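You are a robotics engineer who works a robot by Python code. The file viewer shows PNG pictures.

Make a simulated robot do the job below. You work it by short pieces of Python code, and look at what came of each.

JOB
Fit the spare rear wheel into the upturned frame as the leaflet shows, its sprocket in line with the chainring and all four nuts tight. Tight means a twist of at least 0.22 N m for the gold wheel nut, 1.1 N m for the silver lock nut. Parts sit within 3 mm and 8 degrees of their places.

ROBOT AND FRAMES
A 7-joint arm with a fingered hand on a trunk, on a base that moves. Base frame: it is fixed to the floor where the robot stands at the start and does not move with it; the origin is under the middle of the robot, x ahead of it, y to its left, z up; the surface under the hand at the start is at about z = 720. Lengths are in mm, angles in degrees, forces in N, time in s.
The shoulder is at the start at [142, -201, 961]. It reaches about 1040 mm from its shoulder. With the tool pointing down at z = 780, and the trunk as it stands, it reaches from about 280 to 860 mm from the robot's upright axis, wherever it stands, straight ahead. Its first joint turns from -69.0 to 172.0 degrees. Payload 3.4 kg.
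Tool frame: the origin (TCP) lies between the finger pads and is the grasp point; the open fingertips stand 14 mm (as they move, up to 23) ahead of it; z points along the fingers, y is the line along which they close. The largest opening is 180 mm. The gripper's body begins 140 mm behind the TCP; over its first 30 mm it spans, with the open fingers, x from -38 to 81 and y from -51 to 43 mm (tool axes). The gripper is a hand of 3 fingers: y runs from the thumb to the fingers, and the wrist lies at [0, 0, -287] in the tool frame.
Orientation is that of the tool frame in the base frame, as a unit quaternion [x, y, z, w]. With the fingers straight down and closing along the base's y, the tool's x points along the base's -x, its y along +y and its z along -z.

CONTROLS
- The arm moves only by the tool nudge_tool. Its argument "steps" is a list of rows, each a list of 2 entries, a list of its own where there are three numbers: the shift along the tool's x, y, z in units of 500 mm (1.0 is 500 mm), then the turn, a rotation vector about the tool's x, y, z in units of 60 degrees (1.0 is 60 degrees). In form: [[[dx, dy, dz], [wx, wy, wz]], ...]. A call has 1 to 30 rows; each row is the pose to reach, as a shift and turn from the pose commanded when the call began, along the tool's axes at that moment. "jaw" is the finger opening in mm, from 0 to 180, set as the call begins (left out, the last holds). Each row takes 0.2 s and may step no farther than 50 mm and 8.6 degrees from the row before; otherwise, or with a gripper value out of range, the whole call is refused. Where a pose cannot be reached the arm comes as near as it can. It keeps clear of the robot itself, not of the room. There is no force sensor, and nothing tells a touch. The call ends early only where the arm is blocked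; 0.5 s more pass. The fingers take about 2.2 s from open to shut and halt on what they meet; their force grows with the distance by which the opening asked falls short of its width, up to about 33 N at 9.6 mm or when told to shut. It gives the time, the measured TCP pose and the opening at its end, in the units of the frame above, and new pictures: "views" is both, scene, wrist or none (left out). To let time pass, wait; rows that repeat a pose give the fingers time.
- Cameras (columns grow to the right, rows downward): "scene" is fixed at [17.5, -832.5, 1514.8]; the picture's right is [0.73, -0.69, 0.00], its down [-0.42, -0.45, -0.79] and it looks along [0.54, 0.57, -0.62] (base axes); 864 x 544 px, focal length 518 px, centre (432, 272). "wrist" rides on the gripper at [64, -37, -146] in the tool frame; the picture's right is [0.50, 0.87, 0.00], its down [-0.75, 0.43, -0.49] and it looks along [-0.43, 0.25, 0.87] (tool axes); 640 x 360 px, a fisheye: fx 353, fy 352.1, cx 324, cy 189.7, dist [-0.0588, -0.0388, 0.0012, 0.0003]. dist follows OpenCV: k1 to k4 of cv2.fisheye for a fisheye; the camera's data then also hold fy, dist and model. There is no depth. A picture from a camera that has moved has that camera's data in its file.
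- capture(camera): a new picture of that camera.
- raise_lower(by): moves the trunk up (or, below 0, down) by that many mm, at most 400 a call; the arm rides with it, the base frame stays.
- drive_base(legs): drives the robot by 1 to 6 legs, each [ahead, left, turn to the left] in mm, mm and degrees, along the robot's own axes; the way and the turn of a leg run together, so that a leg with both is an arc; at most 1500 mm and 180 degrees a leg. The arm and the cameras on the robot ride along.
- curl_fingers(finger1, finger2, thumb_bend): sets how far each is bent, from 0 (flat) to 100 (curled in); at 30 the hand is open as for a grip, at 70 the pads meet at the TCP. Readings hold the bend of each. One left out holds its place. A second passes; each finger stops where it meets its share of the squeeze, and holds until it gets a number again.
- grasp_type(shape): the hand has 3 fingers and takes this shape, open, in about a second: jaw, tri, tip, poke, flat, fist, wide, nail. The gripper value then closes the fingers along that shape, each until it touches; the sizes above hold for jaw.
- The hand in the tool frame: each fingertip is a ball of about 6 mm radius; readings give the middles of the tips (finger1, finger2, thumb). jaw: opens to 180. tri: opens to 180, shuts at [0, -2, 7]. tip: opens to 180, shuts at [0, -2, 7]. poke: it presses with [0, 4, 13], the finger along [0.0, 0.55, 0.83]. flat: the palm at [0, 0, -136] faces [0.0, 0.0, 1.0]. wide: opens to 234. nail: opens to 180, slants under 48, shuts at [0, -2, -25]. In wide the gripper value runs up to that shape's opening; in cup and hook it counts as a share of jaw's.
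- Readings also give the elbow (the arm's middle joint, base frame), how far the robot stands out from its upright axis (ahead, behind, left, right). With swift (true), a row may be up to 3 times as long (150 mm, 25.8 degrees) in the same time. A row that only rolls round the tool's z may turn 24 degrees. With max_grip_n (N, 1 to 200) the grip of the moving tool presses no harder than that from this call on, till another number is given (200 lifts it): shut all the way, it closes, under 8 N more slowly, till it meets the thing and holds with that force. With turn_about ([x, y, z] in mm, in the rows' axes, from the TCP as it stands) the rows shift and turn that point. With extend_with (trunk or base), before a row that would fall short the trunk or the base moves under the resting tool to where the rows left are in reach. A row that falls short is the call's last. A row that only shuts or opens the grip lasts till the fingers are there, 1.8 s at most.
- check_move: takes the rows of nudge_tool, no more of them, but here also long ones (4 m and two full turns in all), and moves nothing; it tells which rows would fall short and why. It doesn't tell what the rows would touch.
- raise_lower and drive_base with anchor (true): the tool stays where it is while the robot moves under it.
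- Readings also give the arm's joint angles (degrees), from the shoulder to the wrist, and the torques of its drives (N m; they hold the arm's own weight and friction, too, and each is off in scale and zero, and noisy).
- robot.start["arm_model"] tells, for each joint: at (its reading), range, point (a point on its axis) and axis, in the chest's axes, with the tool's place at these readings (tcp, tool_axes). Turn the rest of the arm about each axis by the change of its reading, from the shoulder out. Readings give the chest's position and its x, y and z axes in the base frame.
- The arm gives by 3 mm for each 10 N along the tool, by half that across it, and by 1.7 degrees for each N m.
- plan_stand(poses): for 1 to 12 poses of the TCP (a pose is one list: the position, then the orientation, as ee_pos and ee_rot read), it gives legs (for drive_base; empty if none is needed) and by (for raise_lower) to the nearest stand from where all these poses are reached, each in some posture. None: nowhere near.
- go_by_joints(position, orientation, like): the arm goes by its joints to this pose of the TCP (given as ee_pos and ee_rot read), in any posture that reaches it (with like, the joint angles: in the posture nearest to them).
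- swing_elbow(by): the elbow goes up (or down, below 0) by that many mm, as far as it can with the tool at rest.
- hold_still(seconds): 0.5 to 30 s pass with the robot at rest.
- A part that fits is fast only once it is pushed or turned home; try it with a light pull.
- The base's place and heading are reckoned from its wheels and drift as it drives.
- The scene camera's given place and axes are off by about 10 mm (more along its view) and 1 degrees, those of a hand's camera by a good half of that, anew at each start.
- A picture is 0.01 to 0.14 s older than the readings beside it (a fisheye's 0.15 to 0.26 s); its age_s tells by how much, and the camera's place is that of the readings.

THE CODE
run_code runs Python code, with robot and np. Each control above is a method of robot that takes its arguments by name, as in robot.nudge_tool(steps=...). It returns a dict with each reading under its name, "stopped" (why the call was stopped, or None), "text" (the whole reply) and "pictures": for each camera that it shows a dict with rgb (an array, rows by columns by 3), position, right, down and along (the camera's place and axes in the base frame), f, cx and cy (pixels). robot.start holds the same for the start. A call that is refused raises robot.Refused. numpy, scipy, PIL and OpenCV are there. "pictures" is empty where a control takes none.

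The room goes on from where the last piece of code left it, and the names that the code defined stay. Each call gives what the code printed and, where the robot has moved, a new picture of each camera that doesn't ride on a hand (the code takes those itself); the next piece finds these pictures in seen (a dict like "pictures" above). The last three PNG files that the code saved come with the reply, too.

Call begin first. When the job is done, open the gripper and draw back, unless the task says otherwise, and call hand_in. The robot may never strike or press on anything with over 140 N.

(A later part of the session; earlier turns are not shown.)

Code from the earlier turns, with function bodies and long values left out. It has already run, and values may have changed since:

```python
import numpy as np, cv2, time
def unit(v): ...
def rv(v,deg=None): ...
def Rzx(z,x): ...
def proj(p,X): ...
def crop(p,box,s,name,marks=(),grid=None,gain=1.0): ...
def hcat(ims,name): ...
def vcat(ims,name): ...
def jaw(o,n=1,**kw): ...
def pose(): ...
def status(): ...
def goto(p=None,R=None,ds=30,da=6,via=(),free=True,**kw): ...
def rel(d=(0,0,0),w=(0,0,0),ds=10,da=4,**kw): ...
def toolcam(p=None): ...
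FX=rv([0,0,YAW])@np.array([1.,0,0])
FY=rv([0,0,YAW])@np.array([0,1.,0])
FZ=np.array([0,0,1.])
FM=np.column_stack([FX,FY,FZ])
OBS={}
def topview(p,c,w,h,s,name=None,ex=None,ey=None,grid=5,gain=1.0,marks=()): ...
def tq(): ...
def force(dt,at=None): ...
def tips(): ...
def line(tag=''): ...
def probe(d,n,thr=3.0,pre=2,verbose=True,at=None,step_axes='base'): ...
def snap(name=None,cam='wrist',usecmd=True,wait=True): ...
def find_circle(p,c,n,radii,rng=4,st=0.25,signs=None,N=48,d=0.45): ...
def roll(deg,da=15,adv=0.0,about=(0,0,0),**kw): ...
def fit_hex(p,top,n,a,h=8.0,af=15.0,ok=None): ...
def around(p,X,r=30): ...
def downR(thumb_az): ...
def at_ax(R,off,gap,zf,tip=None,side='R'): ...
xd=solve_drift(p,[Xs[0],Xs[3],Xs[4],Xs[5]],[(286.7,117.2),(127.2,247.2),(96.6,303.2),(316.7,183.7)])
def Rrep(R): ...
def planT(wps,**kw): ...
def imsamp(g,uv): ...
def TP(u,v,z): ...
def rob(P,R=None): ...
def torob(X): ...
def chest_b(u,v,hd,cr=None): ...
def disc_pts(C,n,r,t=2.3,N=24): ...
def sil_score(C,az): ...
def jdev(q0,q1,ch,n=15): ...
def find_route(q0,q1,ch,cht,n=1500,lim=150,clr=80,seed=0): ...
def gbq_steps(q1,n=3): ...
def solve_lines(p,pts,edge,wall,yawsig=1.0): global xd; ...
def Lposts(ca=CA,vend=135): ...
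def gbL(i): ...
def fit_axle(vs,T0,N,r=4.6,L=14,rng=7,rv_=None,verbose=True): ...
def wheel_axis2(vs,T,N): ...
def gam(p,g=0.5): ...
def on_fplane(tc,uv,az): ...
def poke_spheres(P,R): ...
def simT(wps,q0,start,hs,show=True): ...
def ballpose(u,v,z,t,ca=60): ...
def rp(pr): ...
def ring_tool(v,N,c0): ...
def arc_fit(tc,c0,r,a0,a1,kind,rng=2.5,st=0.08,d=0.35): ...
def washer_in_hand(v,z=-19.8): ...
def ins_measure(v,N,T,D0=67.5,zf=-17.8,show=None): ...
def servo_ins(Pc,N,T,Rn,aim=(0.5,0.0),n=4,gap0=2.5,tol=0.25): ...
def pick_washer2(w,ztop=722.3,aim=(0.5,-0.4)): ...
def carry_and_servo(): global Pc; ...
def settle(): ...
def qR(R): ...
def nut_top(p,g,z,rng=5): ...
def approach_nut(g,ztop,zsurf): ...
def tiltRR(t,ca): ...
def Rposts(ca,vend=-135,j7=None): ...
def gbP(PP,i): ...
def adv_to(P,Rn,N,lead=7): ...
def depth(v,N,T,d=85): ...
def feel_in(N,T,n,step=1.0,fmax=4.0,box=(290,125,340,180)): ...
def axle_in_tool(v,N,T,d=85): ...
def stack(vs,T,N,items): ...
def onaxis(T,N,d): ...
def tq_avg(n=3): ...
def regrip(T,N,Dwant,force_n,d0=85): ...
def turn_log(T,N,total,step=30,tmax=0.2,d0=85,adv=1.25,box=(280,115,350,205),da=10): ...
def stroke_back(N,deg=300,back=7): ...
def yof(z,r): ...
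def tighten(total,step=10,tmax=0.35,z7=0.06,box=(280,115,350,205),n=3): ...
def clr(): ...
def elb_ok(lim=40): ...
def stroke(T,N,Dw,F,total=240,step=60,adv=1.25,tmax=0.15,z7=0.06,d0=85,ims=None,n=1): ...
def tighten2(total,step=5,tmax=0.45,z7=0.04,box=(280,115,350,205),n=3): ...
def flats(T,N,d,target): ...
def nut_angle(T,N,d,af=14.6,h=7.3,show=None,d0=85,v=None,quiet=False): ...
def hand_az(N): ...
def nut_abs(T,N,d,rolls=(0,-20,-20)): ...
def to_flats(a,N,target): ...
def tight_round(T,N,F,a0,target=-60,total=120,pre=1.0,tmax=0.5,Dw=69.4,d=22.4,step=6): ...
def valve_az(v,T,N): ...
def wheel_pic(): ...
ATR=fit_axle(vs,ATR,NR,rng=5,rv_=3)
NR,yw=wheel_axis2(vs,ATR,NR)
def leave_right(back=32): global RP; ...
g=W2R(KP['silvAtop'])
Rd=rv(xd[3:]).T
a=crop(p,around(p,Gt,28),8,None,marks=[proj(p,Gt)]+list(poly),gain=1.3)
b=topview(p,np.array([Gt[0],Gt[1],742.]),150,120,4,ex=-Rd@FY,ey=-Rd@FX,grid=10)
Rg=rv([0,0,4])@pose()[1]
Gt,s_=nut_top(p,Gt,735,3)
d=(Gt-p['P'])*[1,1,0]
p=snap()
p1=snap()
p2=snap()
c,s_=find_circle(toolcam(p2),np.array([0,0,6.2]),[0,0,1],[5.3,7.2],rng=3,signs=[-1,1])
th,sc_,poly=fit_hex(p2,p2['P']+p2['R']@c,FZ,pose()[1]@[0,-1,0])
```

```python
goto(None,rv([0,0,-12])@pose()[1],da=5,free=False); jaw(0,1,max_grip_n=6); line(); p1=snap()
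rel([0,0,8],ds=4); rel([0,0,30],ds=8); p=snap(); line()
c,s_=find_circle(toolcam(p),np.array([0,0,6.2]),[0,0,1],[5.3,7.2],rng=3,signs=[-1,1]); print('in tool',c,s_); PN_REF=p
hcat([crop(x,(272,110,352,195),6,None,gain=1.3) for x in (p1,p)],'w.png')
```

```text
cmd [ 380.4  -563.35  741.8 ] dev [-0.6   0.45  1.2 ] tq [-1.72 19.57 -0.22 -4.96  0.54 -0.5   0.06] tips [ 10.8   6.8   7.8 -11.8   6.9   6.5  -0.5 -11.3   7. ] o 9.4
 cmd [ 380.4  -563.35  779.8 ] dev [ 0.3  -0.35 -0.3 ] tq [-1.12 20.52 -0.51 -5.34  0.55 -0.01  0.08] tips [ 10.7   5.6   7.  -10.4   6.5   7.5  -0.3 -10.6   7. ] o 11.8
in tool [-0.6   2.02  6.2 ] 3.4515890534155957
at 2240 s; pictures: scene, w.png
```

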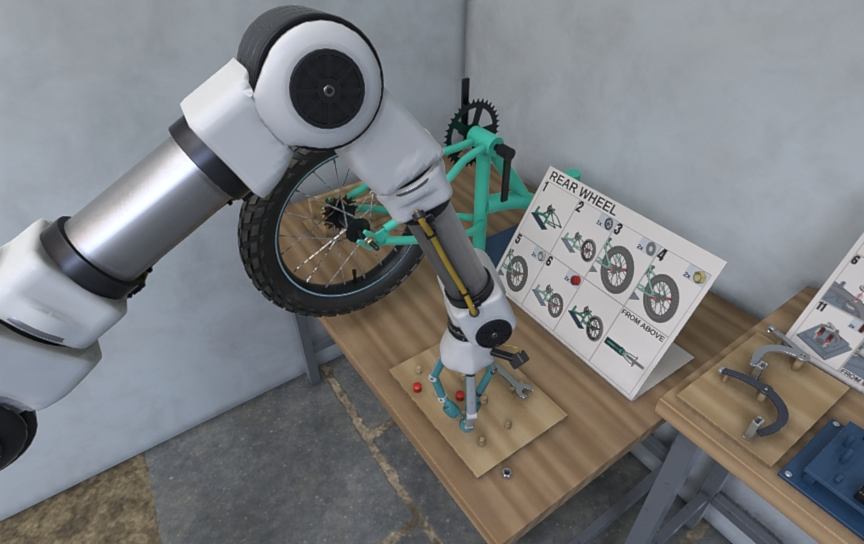

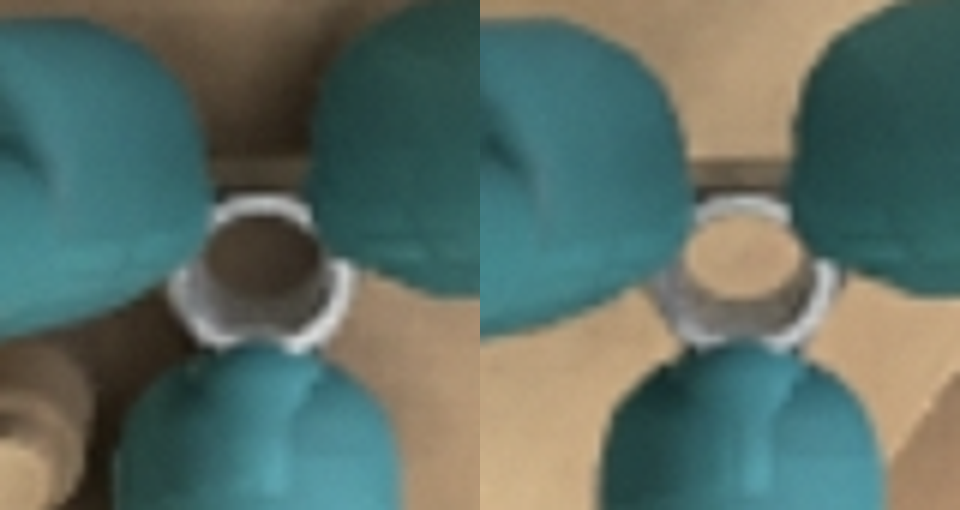

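```python
rel([0,0,30],ds=15); RP=Rposts(ca=-100,vend=-145)
for i in range(4): gbP(RP,i)
vs=[snap()]
for d in (100,-110): roll(d,da=20); vs.append(snap())
T2=fit_axle(vs,ATR,NR,rng=3,rv_=0.1)
NOS=np.array([-0.5,1.6]); Rn=Rzx(-NR,pose()[1][:,0]); adv_to(at_ax(Rn,NOS,4,14,tip=ATR),Rn,NR,lead=10); v=snap(); D=depth(v,NR,ATR); print('D',D, 'tip in tool',np.round(v['R'].T@(ATR-v['P']),2)); line()
tc=toolcam(v); hcat([crop(gam(x,0.7),(285,105,345,175),7,None) for x in vs]+[crop(gam(v,0.7),(285,105,345,175),7,None,marks=[proj(tc,np.array([*NOS,z])) for z in (6.7,14,25,35,45)])],'w.png')
```

```text
t 2242.1 pos [ 410.8 -472.1  809. ] z [-0.  0. -1.] y [-0.8 -0.6 -0. ] dev [ 0.75  0.36 -0.49] [0.15 0.05 0.02] open 11.8 q [5.9, 126.5, -88.1, 96.3, -5.7, 30.0, -43.7] elbow [191.4, -512.7, 1391.3]
t 2244.1 pos [ 414.  -438.   873.4] z [ 0.1   0.46 -0.88] y [-0.78 -0.52 -0.36] dev [ 1.01 -0.77 -1.09] [0.08 0.17 0.34] open 11.9 q [10.3, 132.8, -99.5, 109.1, 50.7, 38.6, -101.3] elbow [162.0, -531.0, 1426.6]
t 2245.6 pos [ 419.8 -387.9  934.1] z [ 0.19  0.83 -0.53] y [-0.72 -0.25 -0.65] dev [ 0.53 -0.52 -0.39] [-0.1   0.12 -0.01] open 11.9 q [14.6, 128.7, -106.5, 110.0, 71.3, 65.1, -121.3] elbow [169.3, -551.6, 1402.9]
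t 2247.2 pos [ 429.1 -348.5  967.7] z [0.22 0.97 0.  ] y [-0.63  0.15 -0.76] dev [ 0.91 -0.12 -1.39] [ 0.12  0.11 -0.11] open 11.9 q [20.2, 113.5, -111.1, 103.0, 82.6, 94.9, -131.3] elbow [216.3, -559.2, 1309.3]
axle tip [ 437.44 -309.77  969.79] moved [0.41 0.17 0.4 ] score 6.56
D 102.9459901299682 tip in tool [-0.13  2.6  17.86]
 cmd [ 434.19 -327.7   970.53] dev [-0.49 -0.8   1.27] tq [-1.86 21.19  0.87 -3.98  0.31  0.77  0.03] tips [  9.1   4.1   6.  -10.2   6.1   7.5  -0.4 -11.5   6.4] o 12.8
at 2255 s; pictures: scene, w.png
```

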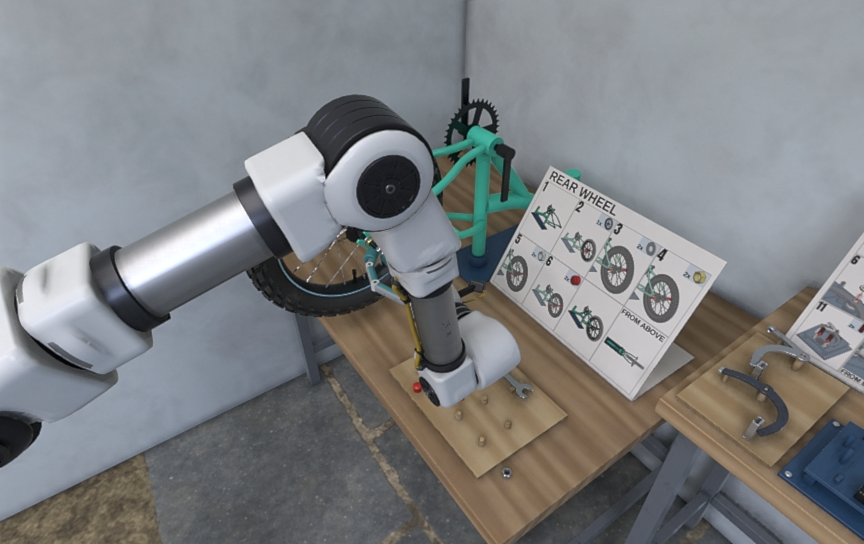

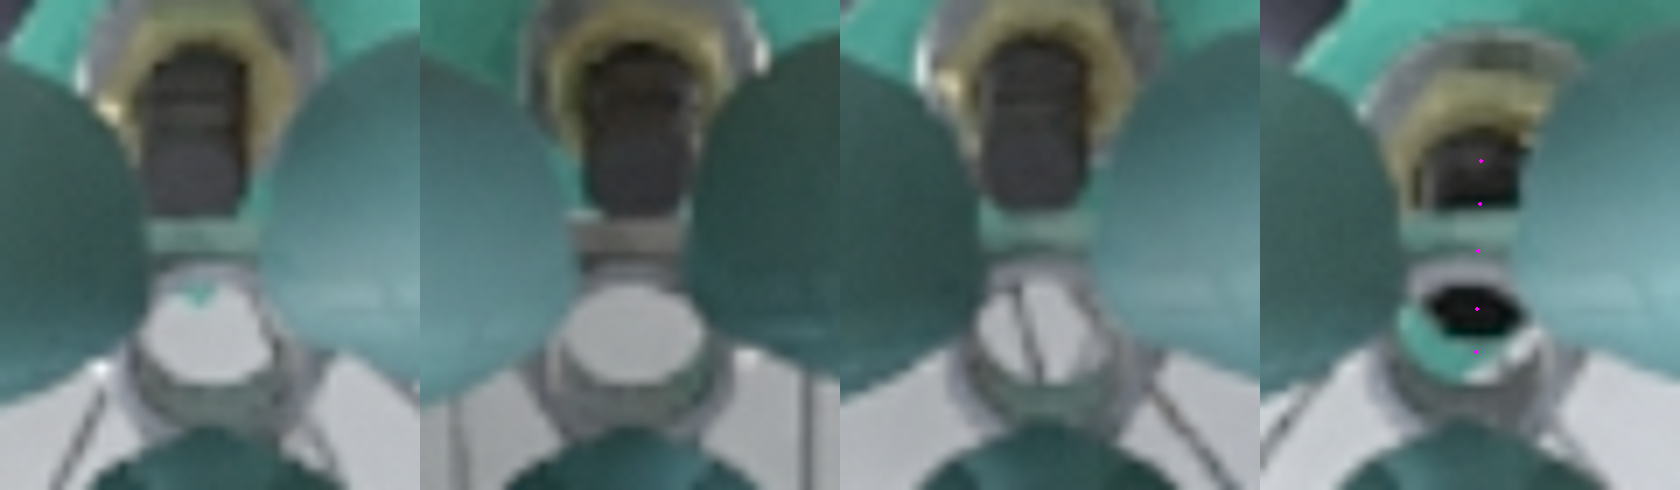

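```python
P=pose()[0]+Rn@np.array([0.5,0.866,0])*0.6; adv_to(P,Rn,NR,lead=7); v=snap(); print(np.round(v['R'].T@(ATR-v['P']),2)); a=crop(gam(v,0.7),(285,105,345,175),7,'a.png')
out=feel_in(NR,ATR,12,step=1.0)
```

```text
[-1.24  0.32 17.55]
[(np.float64(101.02), np.float64(0.4)), (np.float64(101.1), np.float64(0.8)), (np.float64(100.04), np.float64(1.0)), (np.float64(99.1), np.float64(1.0)), (np.float64(97.93), np.float64(2.1)), (np.float64(97.51), np.float64(1.6)), (np.float64(96.5), np.float64(1.6)), (np.float64(95.75), np.float64(1.6)), (np.float64(94.12), np.float64(1.9)), (np.float64(93.35), np.float64(0.9)), (np.float64(92.92), np.float64(2.2)), (np.float64(90.81), np.float64(1.0))]
 cmd [ 436.87 -316.    969.92] dev [0.43 0.5  0.38] tq [-1.91 20.01  0.72 -3.66  0.39  0.41  0.07] tips [ 10.1   5.3   6.9 -10.5   6.8   6.8   0.4 -11.    7.6] o 11.9
at 2269 s; pictures: scene, a.png, w.png
```

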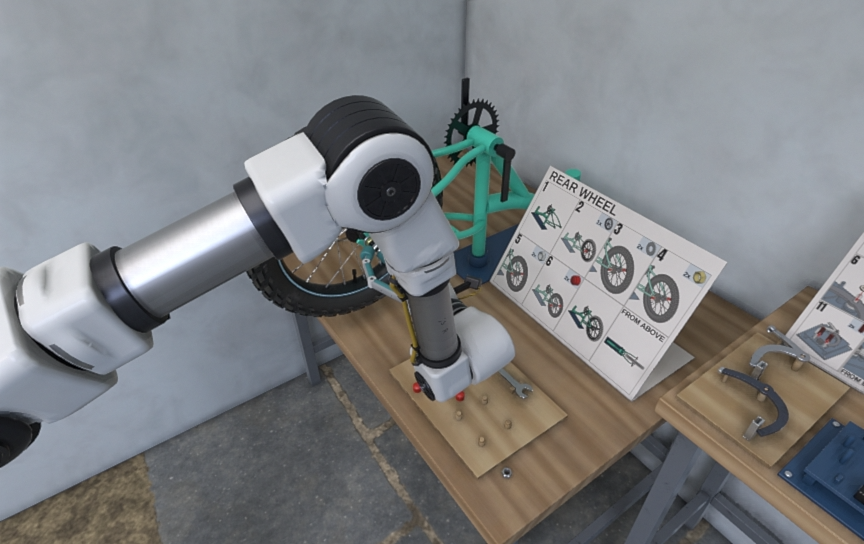

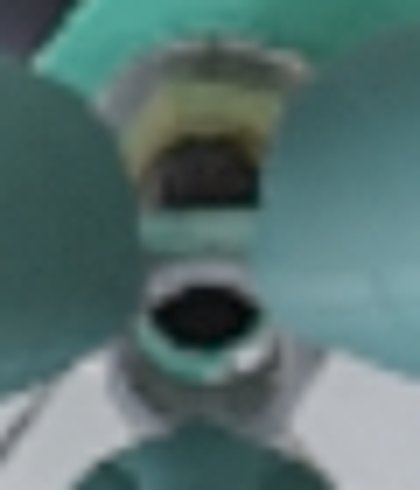

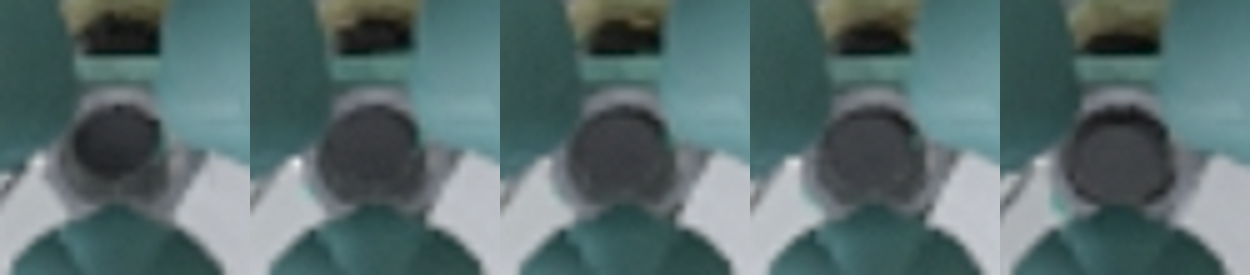

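```python
out=feel_in(NR,ATR,16,step=1.0,box=(285,115,345,190),fmax=3.5); print(axle_in_tool(snap(),NR,ATR,85))
```

```text
[(np.float64(89.96), np.float64(0.6)), (np.float64(89.1), np.float64(1.4)), (np.float64(87.68), np.float64(1.2)), (np.float64(87.0), np.float64(1.5)), (np.float64(85.49), np.float64(0.6)), (np.float64(85.0), np.float64(1.5)), (np.float64(83.9), np.float64(1.5)), (np.float64(82.92), np.float64(0.6)), (np.float64(82.6), np.float64(1.3)), (np.float64(82.5), np.float64(2.5))]
 cmd [ 439.1  -306.26  969.92] dev [ 0.6  -0.74 -0.72] tq [-1.21 20.38  1.28 -3.79  0.48  0.11  0.09] tips [  8.9   5.7   6.9 -10.5   6.1   6.8   0.3 -11.3   6.1] o 12.3
(array([-1.77,  1.46, -2.51]), np.float64(5.6204747260712145))
at 2279 s; pictures: scene, w.png
```

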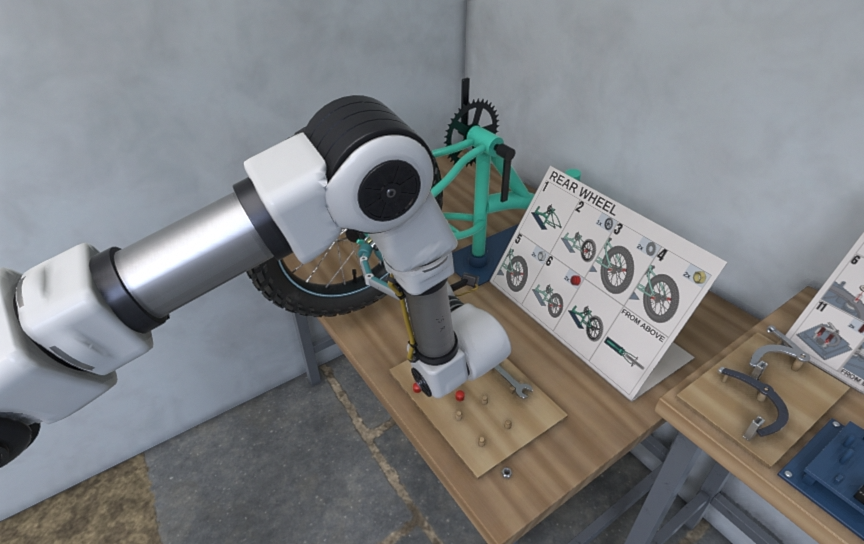

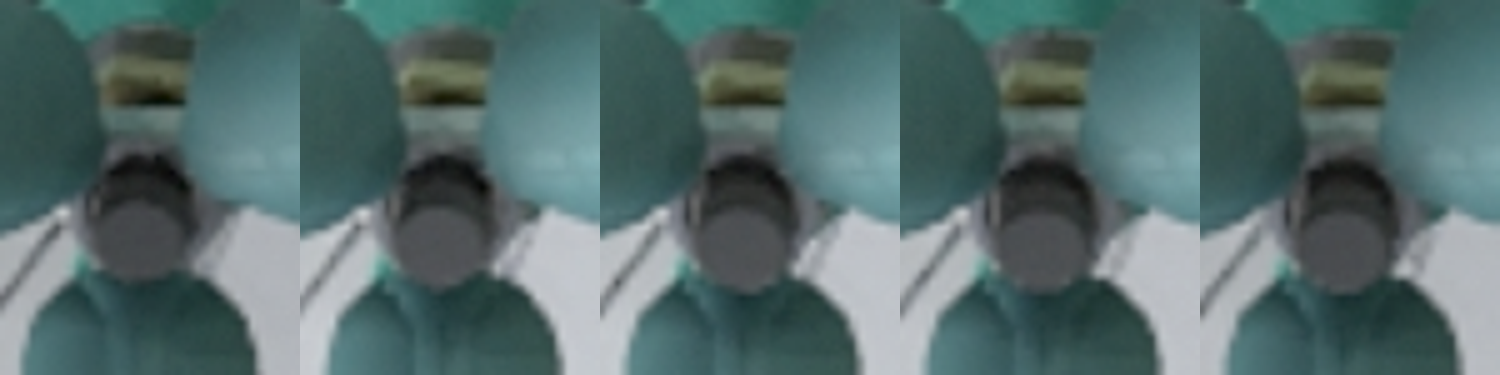

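```python
turn_log(ATR,NR,290,step=58,tmax=0.2); t0=tq()
for i in range(4):
    rel(NR*0.8); v=snap(); print(round(depth(v,NR,ATR),2), np.round(force(tq()-t0)@NR,1))
rel(-NR*2.0); status()
```

```text
58 D 80.7 t7 0.04 F [ 1.7  0.7 -0.3] rot [-0.1  0.3  0.1] o 13.0 [  9.6   6.9 -10.    5.9   0.1 -10.5]
116 D 80.39 t7 0.11 F [ 1.4  0.2 -6.1] rot [-0.2 -0.  -0. ] o 11.1 [ 13.2   2.3 -12.2   5.   -0.2  -8.6]
174 D 79.25 t7 0.17 F [-3.8  0.6 -6.5] rot [-0.   0.2 -0. ] o 12.1 [ 12.1   0.1 -11.3   6.8  -0.1 -10.1]
232 D 79.59 t7 0.04 F [-0.1  1.7 -2.9] rot [-0.1 -0.   0.3] o 12.7 [  9.4   6.6 -10.    4.2  -0.4 -13.2]
290 D 79.09 t7 0.14 F [-1.2  2.   1.4] rot [-0.   0.3 -0.2] o 11.6 [ 11.6   4.1 -11.7   4.    0.4 -10.3]
79.31 -1.6
79.59 -3.2
81.07 -1.3
81.6 -1.7
t 2295.8 pos [ 438.  -306.1  970. ] z [ 0.22  0.98 -0.  ] y [ 0.62 -0.14 -0.77] dev [-1.06  0.34  0.08] [0.01 0.57 0.07] open 11.6 q [15.3, 113.3, -101.9, 103.7, 85.4, 90.6, 149.3] elbow [219.5, -545.6, 1306.5]
at 2296 s; pictures: scene, w.png
```

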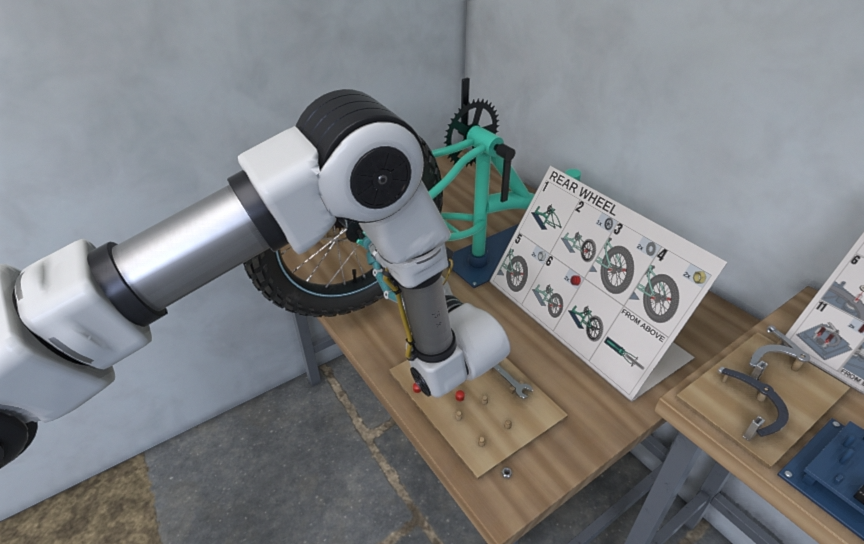

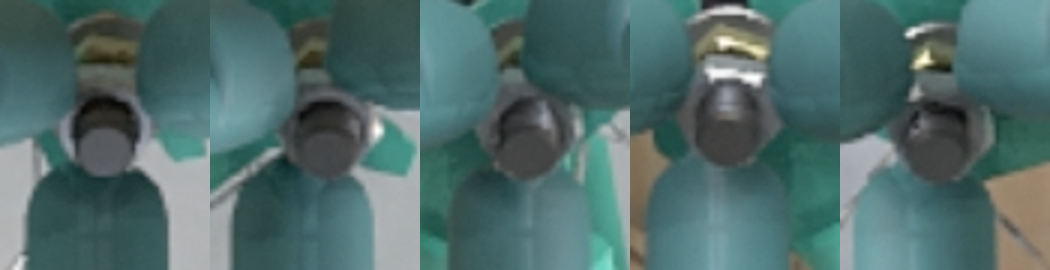

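```python
jaw(28); rel(NR*6,ds=4); roll(-100,da=22); Rn=Rzx(-NR,pose()[1][:,0]); adv_to(at_ax(Rn,(0,0),2,0,tip=ATR),Rn,NR,lead=7); vs=[snap()]
for d in (-90,-100): roll(d,da=22); vs.append(snap())
for v in vs: print(axle_in_tool(v,NR,ATR,85), np.round(v['R'].T@(ATR-v['P']),2))
T2=fit_axle(vs,ATR,NR,rng=3,rv_=0.1,L=5)
hcat([crop(gam(x,0.7),(280,100,350,180),7,None) for x in vs],'w.png'); status()
```

```text
(array([ 3.  , -2.62,  1.95]), np.float64(5.083139535417892)) [-0.33 -0.13  1.42]
(array([-1.27,  0.38,  1.69]), np.float64(7.271308449077807)) [ 0.05 -0.22  1.69]
(array([-1.45,  0.26,  1.94]), np.float64(6.8055856668752925)) [-0.61  0.22  1.5 ]
axle tip [ 437.25 -309.73  969.59] moved [0.21 0.18 0.2 ] score 7.72
t 2306.7 pos [ 437.5 -311.5  969.5] z [0.23 0.97 0.  ] y [-0.49  0.12 -0.86] dev [0.94 0.33 0.11] [ 0.14  0.17 -0.24] open 27.7 q [21.4, 114.1, -106.1, 104.1, 83.4, 88.7, -141.0] elbow [215.7, -558.0, 1307.9]
at 2307 s; pictures: scene, w.png
```

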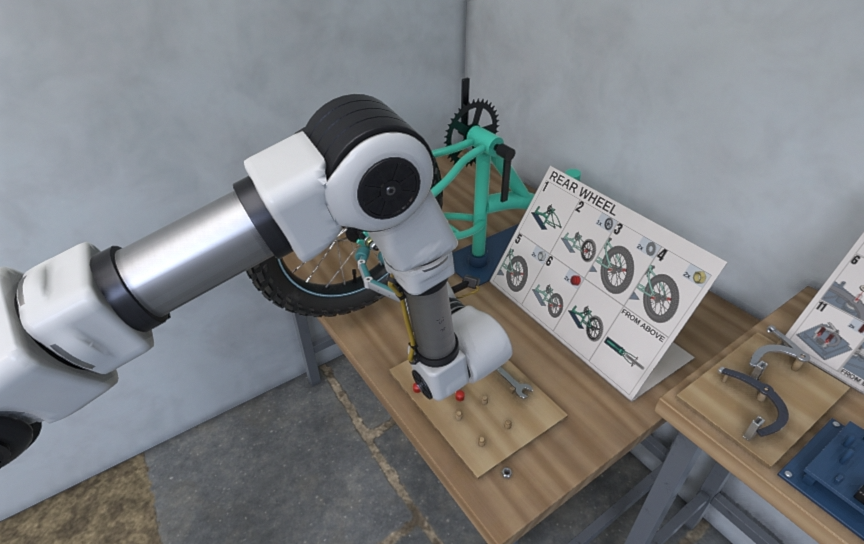

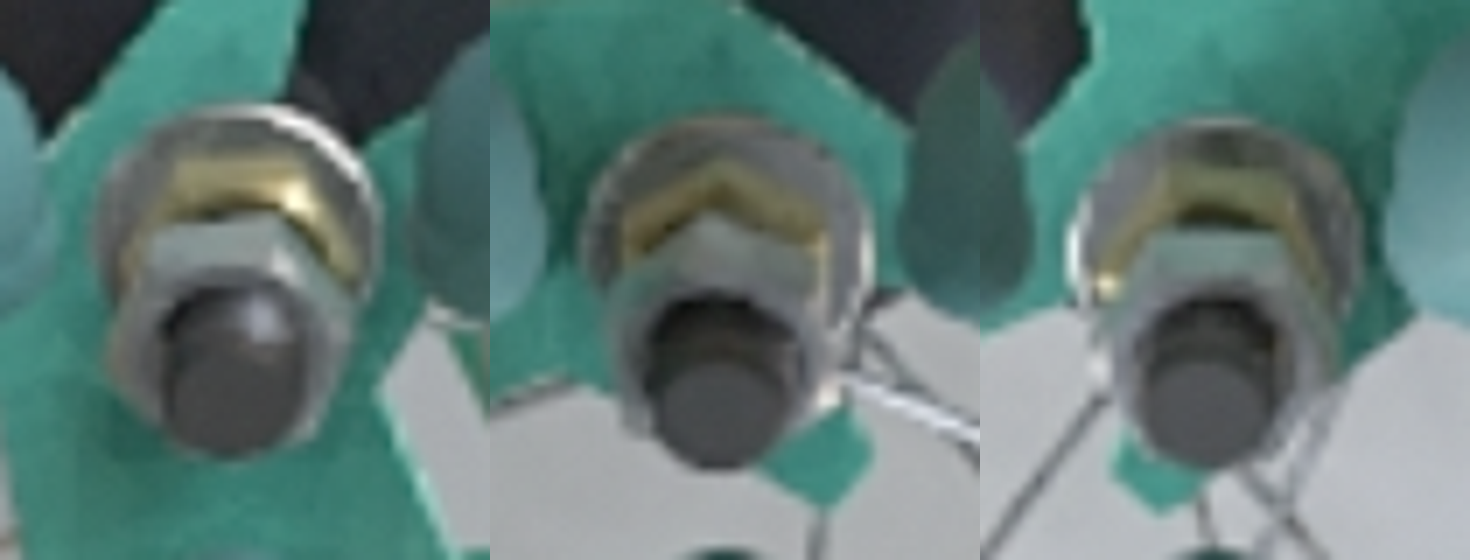

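```python
ATR=ATR+0.7*(T2-ATR); ims=[]; Dn=81.4
for k in range(2):
    done,log=stroke(ATR,NR,Dn,7,total=300,step=50,ims=ims,tmax=0.13,z7=0.045); Dn-=1.25*done/360
    if done<300 or abs(log[-1][2])>0.13: break
    jaw(28); rel(NR*7,ds=4); roll(-done,da=22); ims.append(crop(gam(snap(),0.7),(280,105,350,195),3,None))
hcat(ims,'w.png'); status()
```

```text
regrip at depth 82.08 axle in tool [-0.9  0.  -2.9] 6.6
 cmd [ 437.93 -306.48  969.52] dev [-0.03  0.48 -0.12] tq [-1.44 20.11  0.87 -3.49  0.14  0.27  0.11] tips [  9.8   5.8   7.2 -10.3   6.    7.    0.1 -11.4   8. ] o 8.8
[(50, 81.2, -0.04, 12.0, 192), (100, 81.0, 0.07, 11.8, 192), (150, 81.3, 0.07, 11.6, 192), (200, 80.9, 0.16, 11.6, 192)]
t 2318.3 pos [ 436.5 -305.9  972.2] z [ 0.22  0.97 -0.  ] y [ 0.75 -0.17  0.64] dev [-1.59 -0.1   2.68] [0.04 0.17 0.  ] open 10.1 q [16.9, 113.8, -102.6, 104.0, 84.8, 89.8, 59.1] elbow [217.7, -550.7, 1312.1]
at 2318 s; pictures: scene, w.png
```

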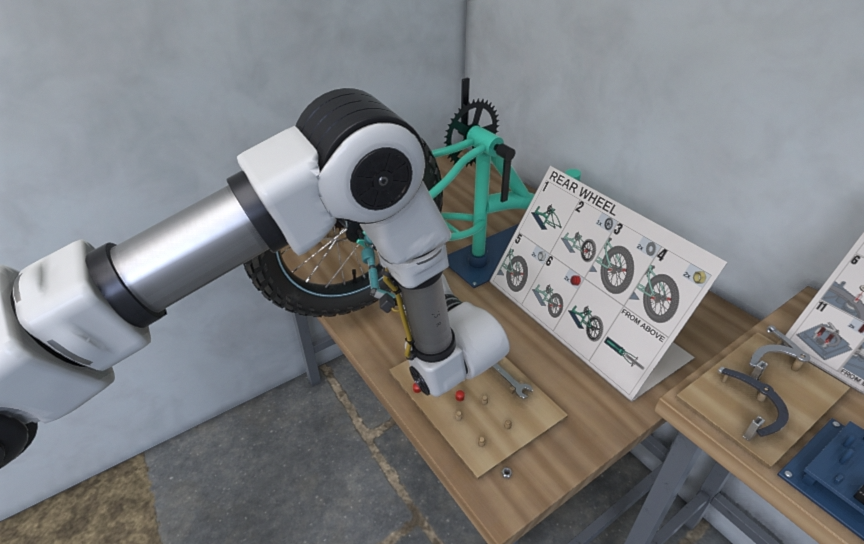

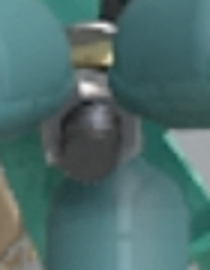

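```python
def hex_angle(T,N,d,af=14.6,h=7.3,d0=85,v=None,gain=0.7):
    """flat angle of a silver nut from its outline; d = its outer face from the axle tip"""
    if v is None:
        ps=[snap() for _ in range(2)]; v=dict(ps[0]); v['rgb']=np.mean([q['rgb'].astype(float) for q in ps],0).astype(np.uint8)
    tc=toolcam(v); D=depth(v,N,T,d0); c=v['R'].T@(T-v['P']); c[2]=D-d0; top=c+[0,0,d]
    g=cv2.GaussianBlur(gam(v,gain)['rgb'].astype(np.float32),(0,0),0.5); sat=np.maximum(np.abs(g[...,0]-g[...,2]),np.abs(g[...,1]-g[...,0])*0.8)/(g.mean(2)+20)*100
    g=np.dstack([g.mean(2),g[...,1]-g[...,0],g[...,0]-g[...,2]]); best=[]; cd=unit([64,-37,0]); e2=np.array([0.5,0.866,0])
    for th in np.arange(-30,30,2.0):
        sc=-1e9
        for dz in (-2,-1,0,1,2):
          for dl in (-1.2,-.8,-.4,0,.4,.8,1.2):
            a=np.radians(th+30+60*np.arange(6)); cs=(np.cos(a)[:,None]*cd+np.sin(a)[:,None]*e2)*af/np.sqrt(3)+top+e2*dl
            uv=proj(tc,np.vstack([cs+[0,0,dz+1],cs+[0,0,dz+h-0.8]])); hl=cv2.convexHull(uv.astype(np.float32))[:,0]; cen=hl.mean(0); Xs=[];Ns=[]
            for i in range(len(hl)):
                p0_,p1_=hl[i],hl[(i+1)%len(hl)]; L=np.linalg.norm(p1_-p0_); n=np.array([p1_[1]-p0_[1],p0_[0]-p1_[0]])/(L+1e-9); n*=np.sign(n@(p0_-cen))
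                k=max(int(L),1); X=p0_+(p1_-p0_)*((np.arange(k)+.5)/k)[:,None]; X=X[(X[:,1]<cen[1]+8)|(abs(X[:,0]-cen[0])>11)]; Xs.append(X); Ns.append(np.tile(n,(len(X),1)))
            X=np.vstack(Xs); n=np.vstack(Ns); df=imsamp(g,X-1.0*n)-imsamp(g,X+1.0*n); s=np.mean(np.sqrt(np.linalg.norm(df*[1,1.5,2],axis=1)))
            if s>sc: sc=s; hb=hl; zb=dz
        best.append((sc,th,hb,zb))
    sc,th,hb,zb=max(best,key=lambda b:b[0]); im=crop(gam(v,0.7),around(v,T-N*16,30),6,None,marks=list(hb)); return th,im,d+zb
def sil_abs(T,N,d,rolls=(0,-20,-20)):
    A=[]; ims=[]; Z=[]
    for r_ in rolls:
        if r_: roll(r_,da=20)
        th,im,z=hex_angle(T,N,d); A.append(hand_az(N)+th); ims.append(im); Z.append(z)
    a=np.degrees(np.angle(np.mean(np.exp(1j*np.radians(np.array(A)*6)))))/6%60; print('silver abs',np.round(np.array(A)%60),'->',round(a,1),'depths',Z); return a,ims
jaw(28); rel(NR*8,ds=4); aS,i2=sil_abs(ATR,NR,10.5); hcat(i2,'w.png')
```

```text
silver abs [10. 14. 14.] -> 12.7 depths [8.5, 10.5, 9.5]
at 2324 s; pictures: scene, w.png
```

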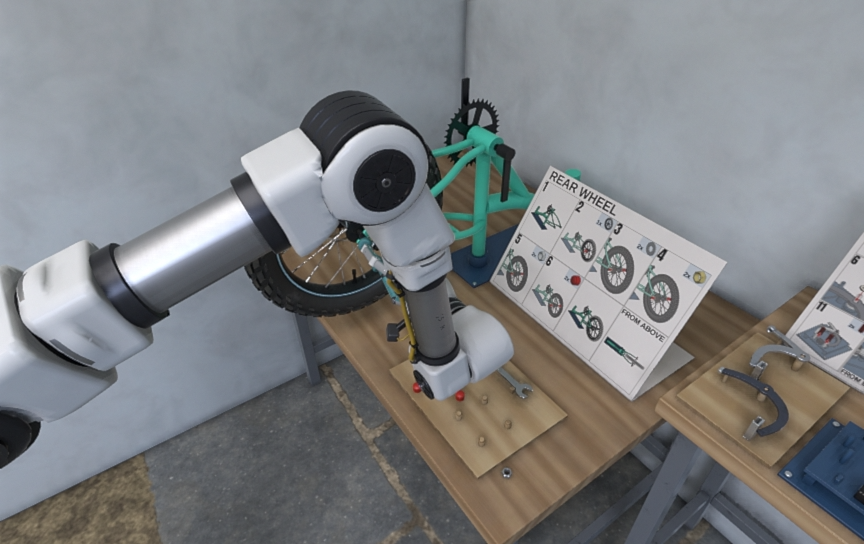

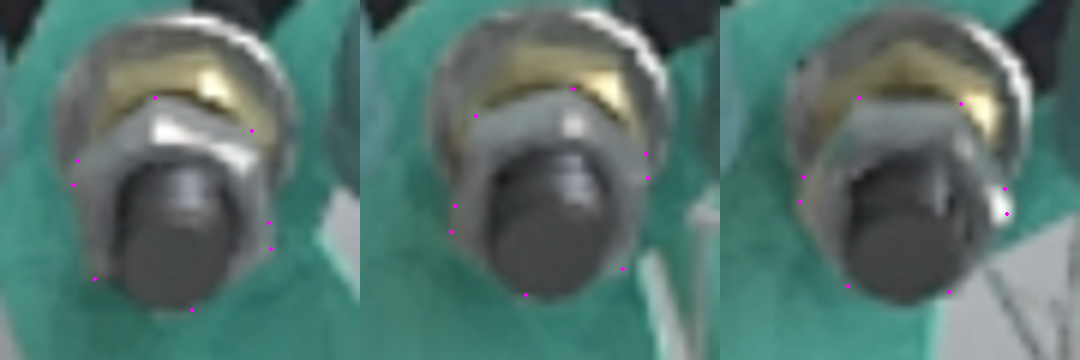

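```python
def stroke2(T,N,Dw,F,total=300,step=20,adv=1.25,tmax=0.5,z7=0.045,d0=85):
    regrip(T,N,Dw,F,d0); done=0; log=[]; ims=[]
    while done<total-1:
        roll(step,da=8,adv=adv*step/360); done+=step; v=snap(); t=tq_avg(2)[6]-z7; r=np.linalg.norm(tips()[:,:2],axis=1); log.append((done,round(float(t),2),np.round(r).astype(int).tolist())); elb_ok()
        ims.append(crop(gam(v,0.7),(280,115,350,205),3,None))
        if abs(t)>tmax or r.min()<8.5 or r.max()>15: break
    print(log); return done,ims
to_flats(aS,NR,-120); done,ims=stroke2(ATR,NR,79.0,18,total=240); hcat(ims[::max(1,len(ims)//6)][-7:],'w.png'); status()
```

```text
regrip at depth 79.47 axle in tool [-0.3  1.5 -5.5] 8.4
 cmd [ 438.35 -304.65  969.52] dev [ 0.65 -0.15  1.38] tq [-1.64 20.51  0.5  -3.34 -0.01  0.64  0.06] tips [ 9.9  6.7  6.5 -9.7  6.6  5.6 -0.2 -8.6  5.3] o 12.8
[(20, 0.14, [13, 11, 9]), (40, 0.02, [11, 8, 13])]
t 2334.2 pos [ 439.  -305.1  973.3] z [0.23 0.97 0.  ] y [-0.9   0.21  0.38] dev [ 0.62 -0.58  3.78] [ 0.13 -0.23 -0.19] open 2.0 q [20.5, 114.5, -104.3, 104.3, 83.9, 88.1, -58.5] elbow [211.2, -557.0, 1316.1]
at 2334 s; pictures: scene, w.png
```

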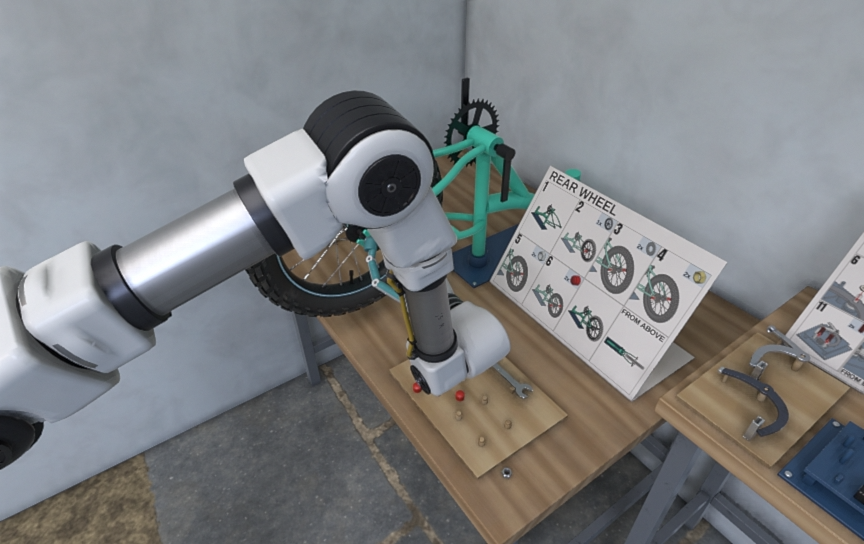

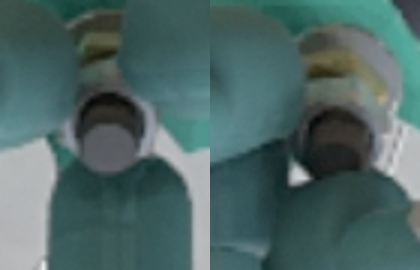

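```python
jaw(28); rel(NR*9,ds=4); a,i2=sil_abs(ATR,NR,9.8); print('was',aS); aS=a
to_flats(aS,NR,-125); done,ims=stroke2(ATR,NR,80.6,11,total=260,step=10,tmax=0.4); hcat(ims[::max(1,len(ims)//6)][-7:],'w.png'); status()
```

```text
silver abs [41. 43. 47.] -> 43.3 depths [7.800000000000001, 7.800000000000001, 7.800000000000001]
was 12.675456364386998
regrip at depth 80.35 axle in tool [-1.1  0.4 -4.6] 6.3
 cmd [ 438.17 -305.43  969.52] dev [0.83 0.53 0.58] tq [-0.72 20.58  1.24 -3.6   0.15  0.5   0.15] tips [ 10.3   6.4   7.6 -10.3   6.2   7.4  -0.1 -10.7   6.8] o 13.0
[(10, 0.04, [11, 11, 11]), (20, 0.13, [11, 12, 11]), (30, 0.08, [9, 14, 11]), (40, 0.16, [10, 14, 11]), (50, -0.02, [13, 10, 10]), (60, 0.04, [13, 9, 10]), (70, 0.03, [11, 9, 9]), (80, 0.05, [11, 9, 10]), (90, 0.04, [11, 8, 10])]
t 2362.2 pos [ 442.2 -306.2  971.1] z [0.23 0.97 0.  ] y [-0.71  0.16  0.68] dev [ 3.96 -1.08  1.58] [ 0.19 -0.35 -0.29] open 4.1 q [18.8, 114.3, -103.6, 104.1, 84.4, 89.1, -38.0] elbow [216.9, -551.2, 1313.1]
at 2362 s; pictures: scene, w.png
```

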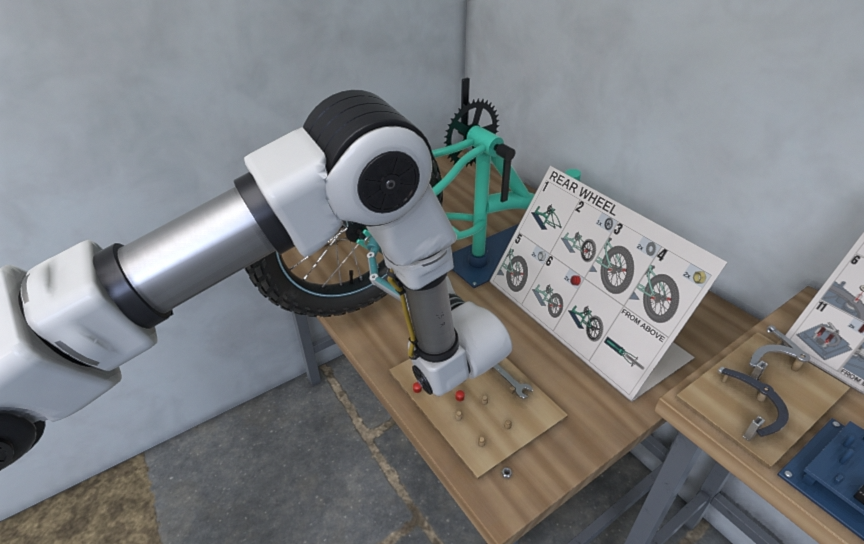

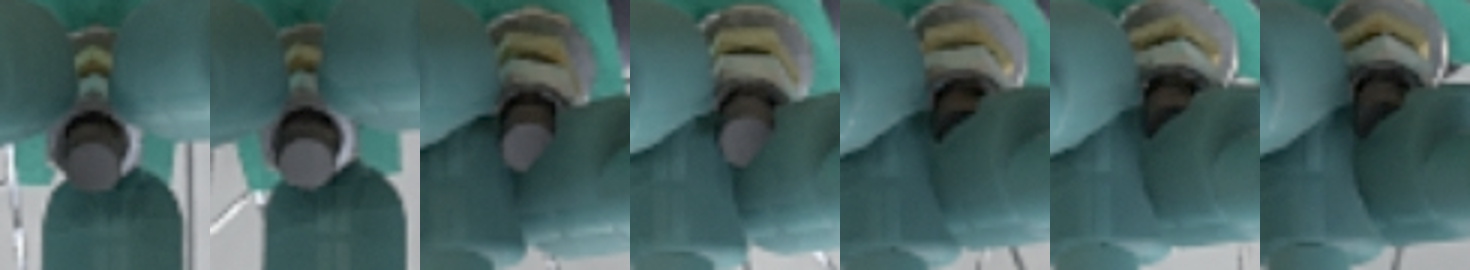

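```python
jaw(28); rel(NR*9,ds=4); aS,i2=sil_abs(ATR,NR,9.8); hcat(i2,'a.png'); leave_right(24)
Rd=rv(xd[3:]).T; Rw=Rrep(downR(0)); print(np.round(Rd.T@(Rw@[0,-1,0])@FM,2))
wps=[(TP(90,-270,820),pose()[1]),(TP(135,-250,810),Rw)]; planT(wps)
```

```text
silver abs [45. 41. 43.] -> 43.3 depths [7.800000000000001, 7.800000000000001, 8.8]
[   0.1 -133.6    0.5]
t 2372.9 pos [ 418.9 -386.7  934.2] z [ 0.2   0.83 -0.53] y [-0.72 -0.25 -0.65] dev [-0.37  0.68 -0.29] [ 0.17 -0.11 -0.33] open 28.0 q [8.9, 127.9, -104.7, 110.5, 74.5, 68.7, -122.8] elbow [179.1, -533.6, 1403.6]
t 2374.4 pos [ 412.7 -438.6  875. ] z [ 0.1   0.46 -0.88] y [-0.78 -0.52 -0.36] dev [-0.29 -1.37  0.51] [0.15 0.06 0.16] open 28.0 q [9.8, 133.2, -99.4, 109.6, 51.6, 38.8, -102.0] elbow [160.3, -529.5, 1425.6]
t 2376.4 pos [ 410.  -473.1  809.4] z [-0. -0. -1.] y [-0.8 -0.6  0. ] dev [-0.05 -0.64 -0.09] [-0.1   0.05 -0.08] open 28.0 q [4.2, 126.8, -87.6, 96.8, -3.8, 29.8, -45.2] elbow [190.2, -506.7, 1393.6]
[ 1. -0.  0.]
ikerr 0.3 q [-16. 114. -78.  65.  13.  49.  -4.] {'palm': (120, 'wheel'), 'cam': (180, 'frame'), 'fing': (94, 'frame'), 'upper': (269, 'wheel'), 'elbow': (228, 'wheel'), 'fore': (142, 'frame'), 'wrist': (99, 'frame')}
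at 2376 s; pictures: scene, a.png
```

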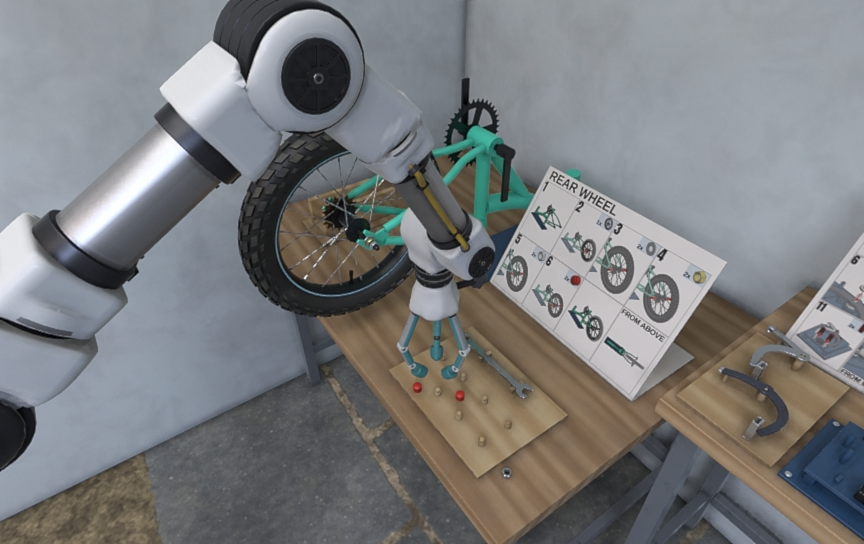

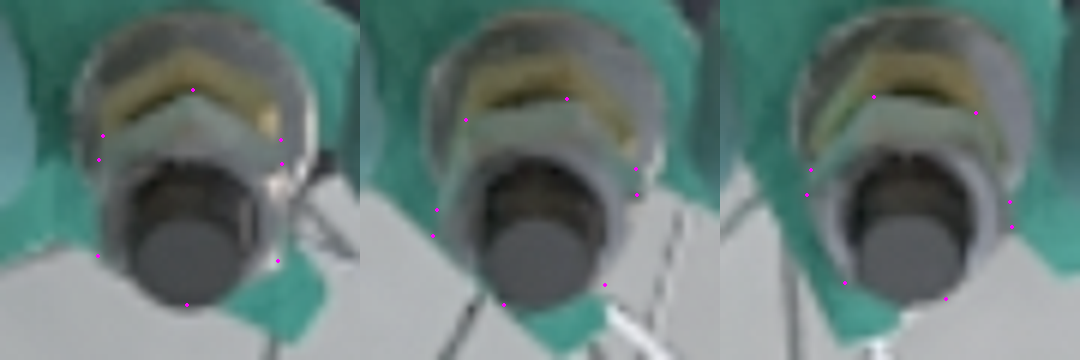

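```python
print(list(OBS.keys()) if 'OBS' in globals() else None)
goto(*wps[0]); goto(*wps[1]); jaw(70); WV=[snap()]
for (u,v_,z) in ((135,-205,790),(135,-300,800),(135,-380,790)):
    goto(TP(u,v_,z),Rw,ds=20); WV.append(snap())
vcat([hcat([crop(x,(0,0,640,360),1.25,None) for x in WV[i:i+2]],None) for i in (0,2)],'w.png'); status()
```

```text
['frame', 'table', 'wall', 'leaflet', 'wheel', 'stand']
t 2386.9 pos [ 508.  -606.7  788.6] z [ 0. -0. -1.] y [-0.98  0.22 -0.  ] dev [ 0.49  0.59 -0.64] [-0.09 -0.07  0.03] open 68.2 q [-0.7, 112.7, -102.4, 70.5, 23.4, 44.9, -22.0] elbow [229.5, -510.9, 1311.6]
at 2387 s; pictures: scene, w.png
```

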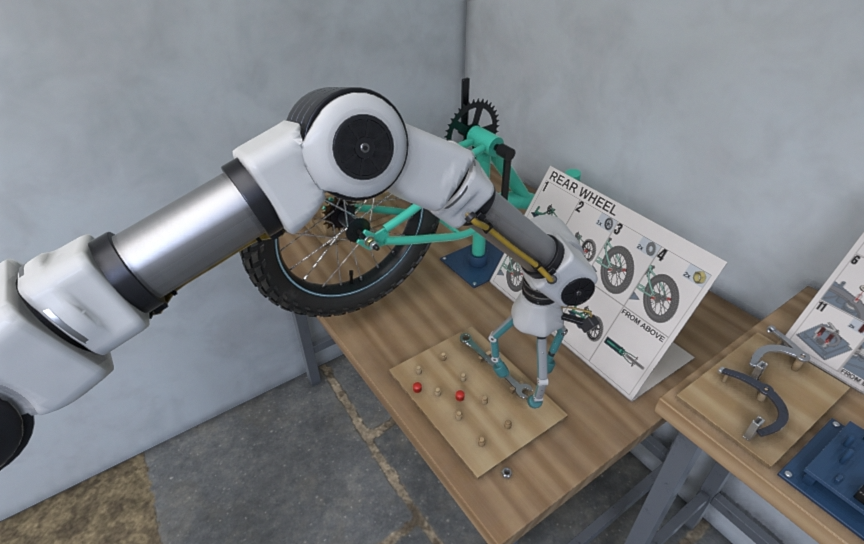

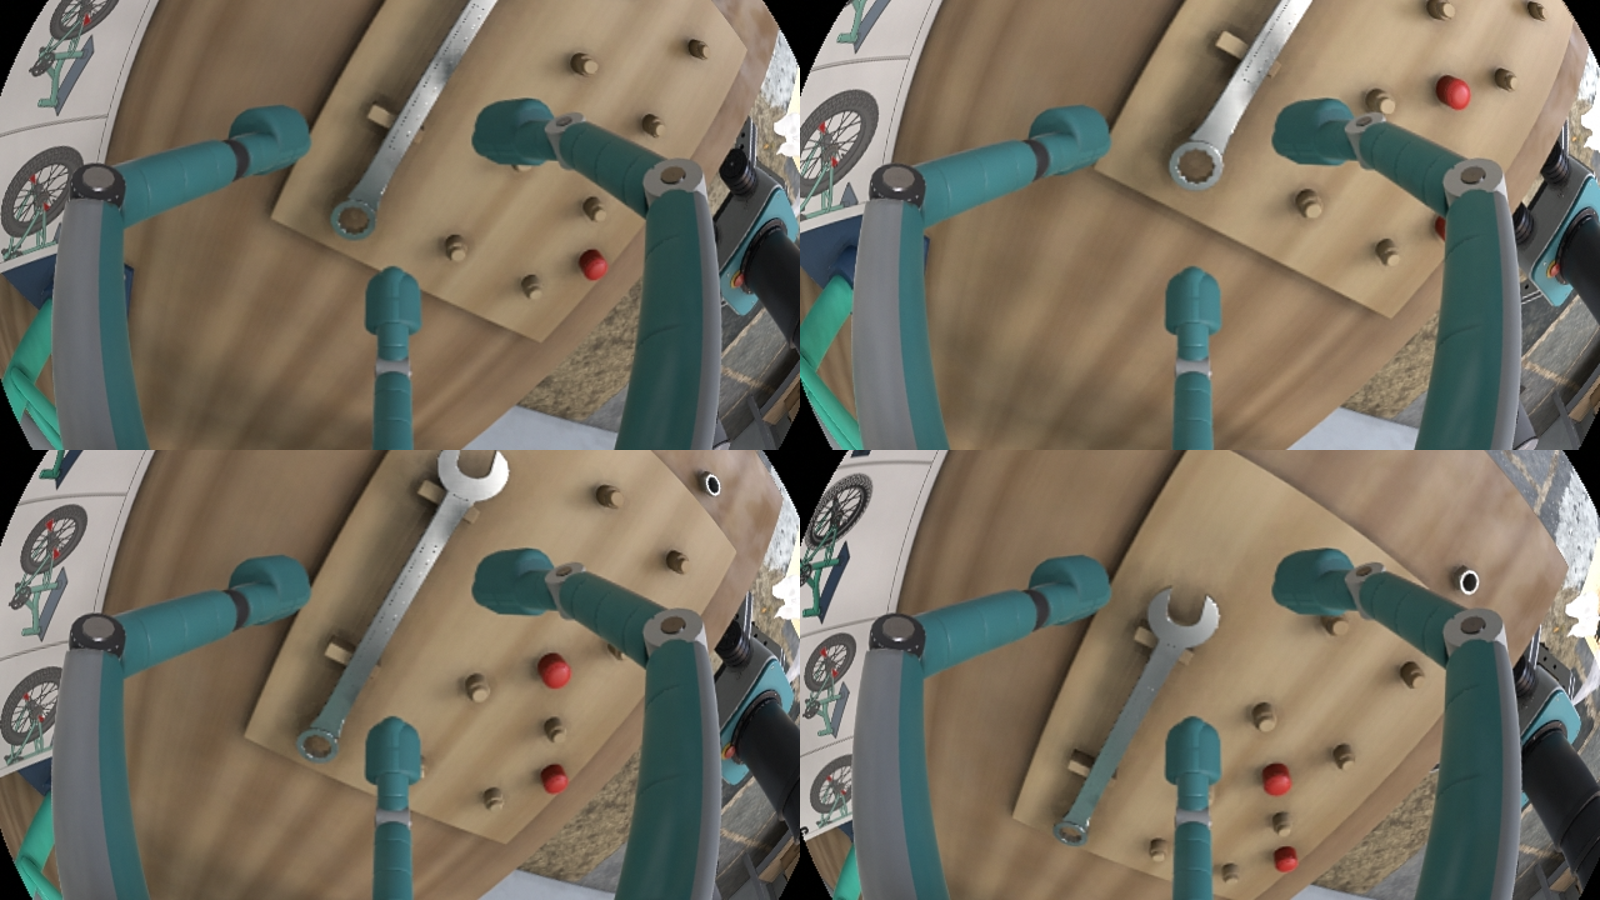

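```python
c=TP(135,-290,745); ims=[topview(x,c,230,50,7,ex=-Rd@FY,ey=-Rd@FX,grid=10) for x in WV]; vcat(ims,'w.png')
hcat([crop(WV[1],(290,105,345,160),10,None),crop(WV[3],(270,100,345,170),8,None)],'a.png')
```

```text
at 2387 s; pictures: w.png, a.png
```

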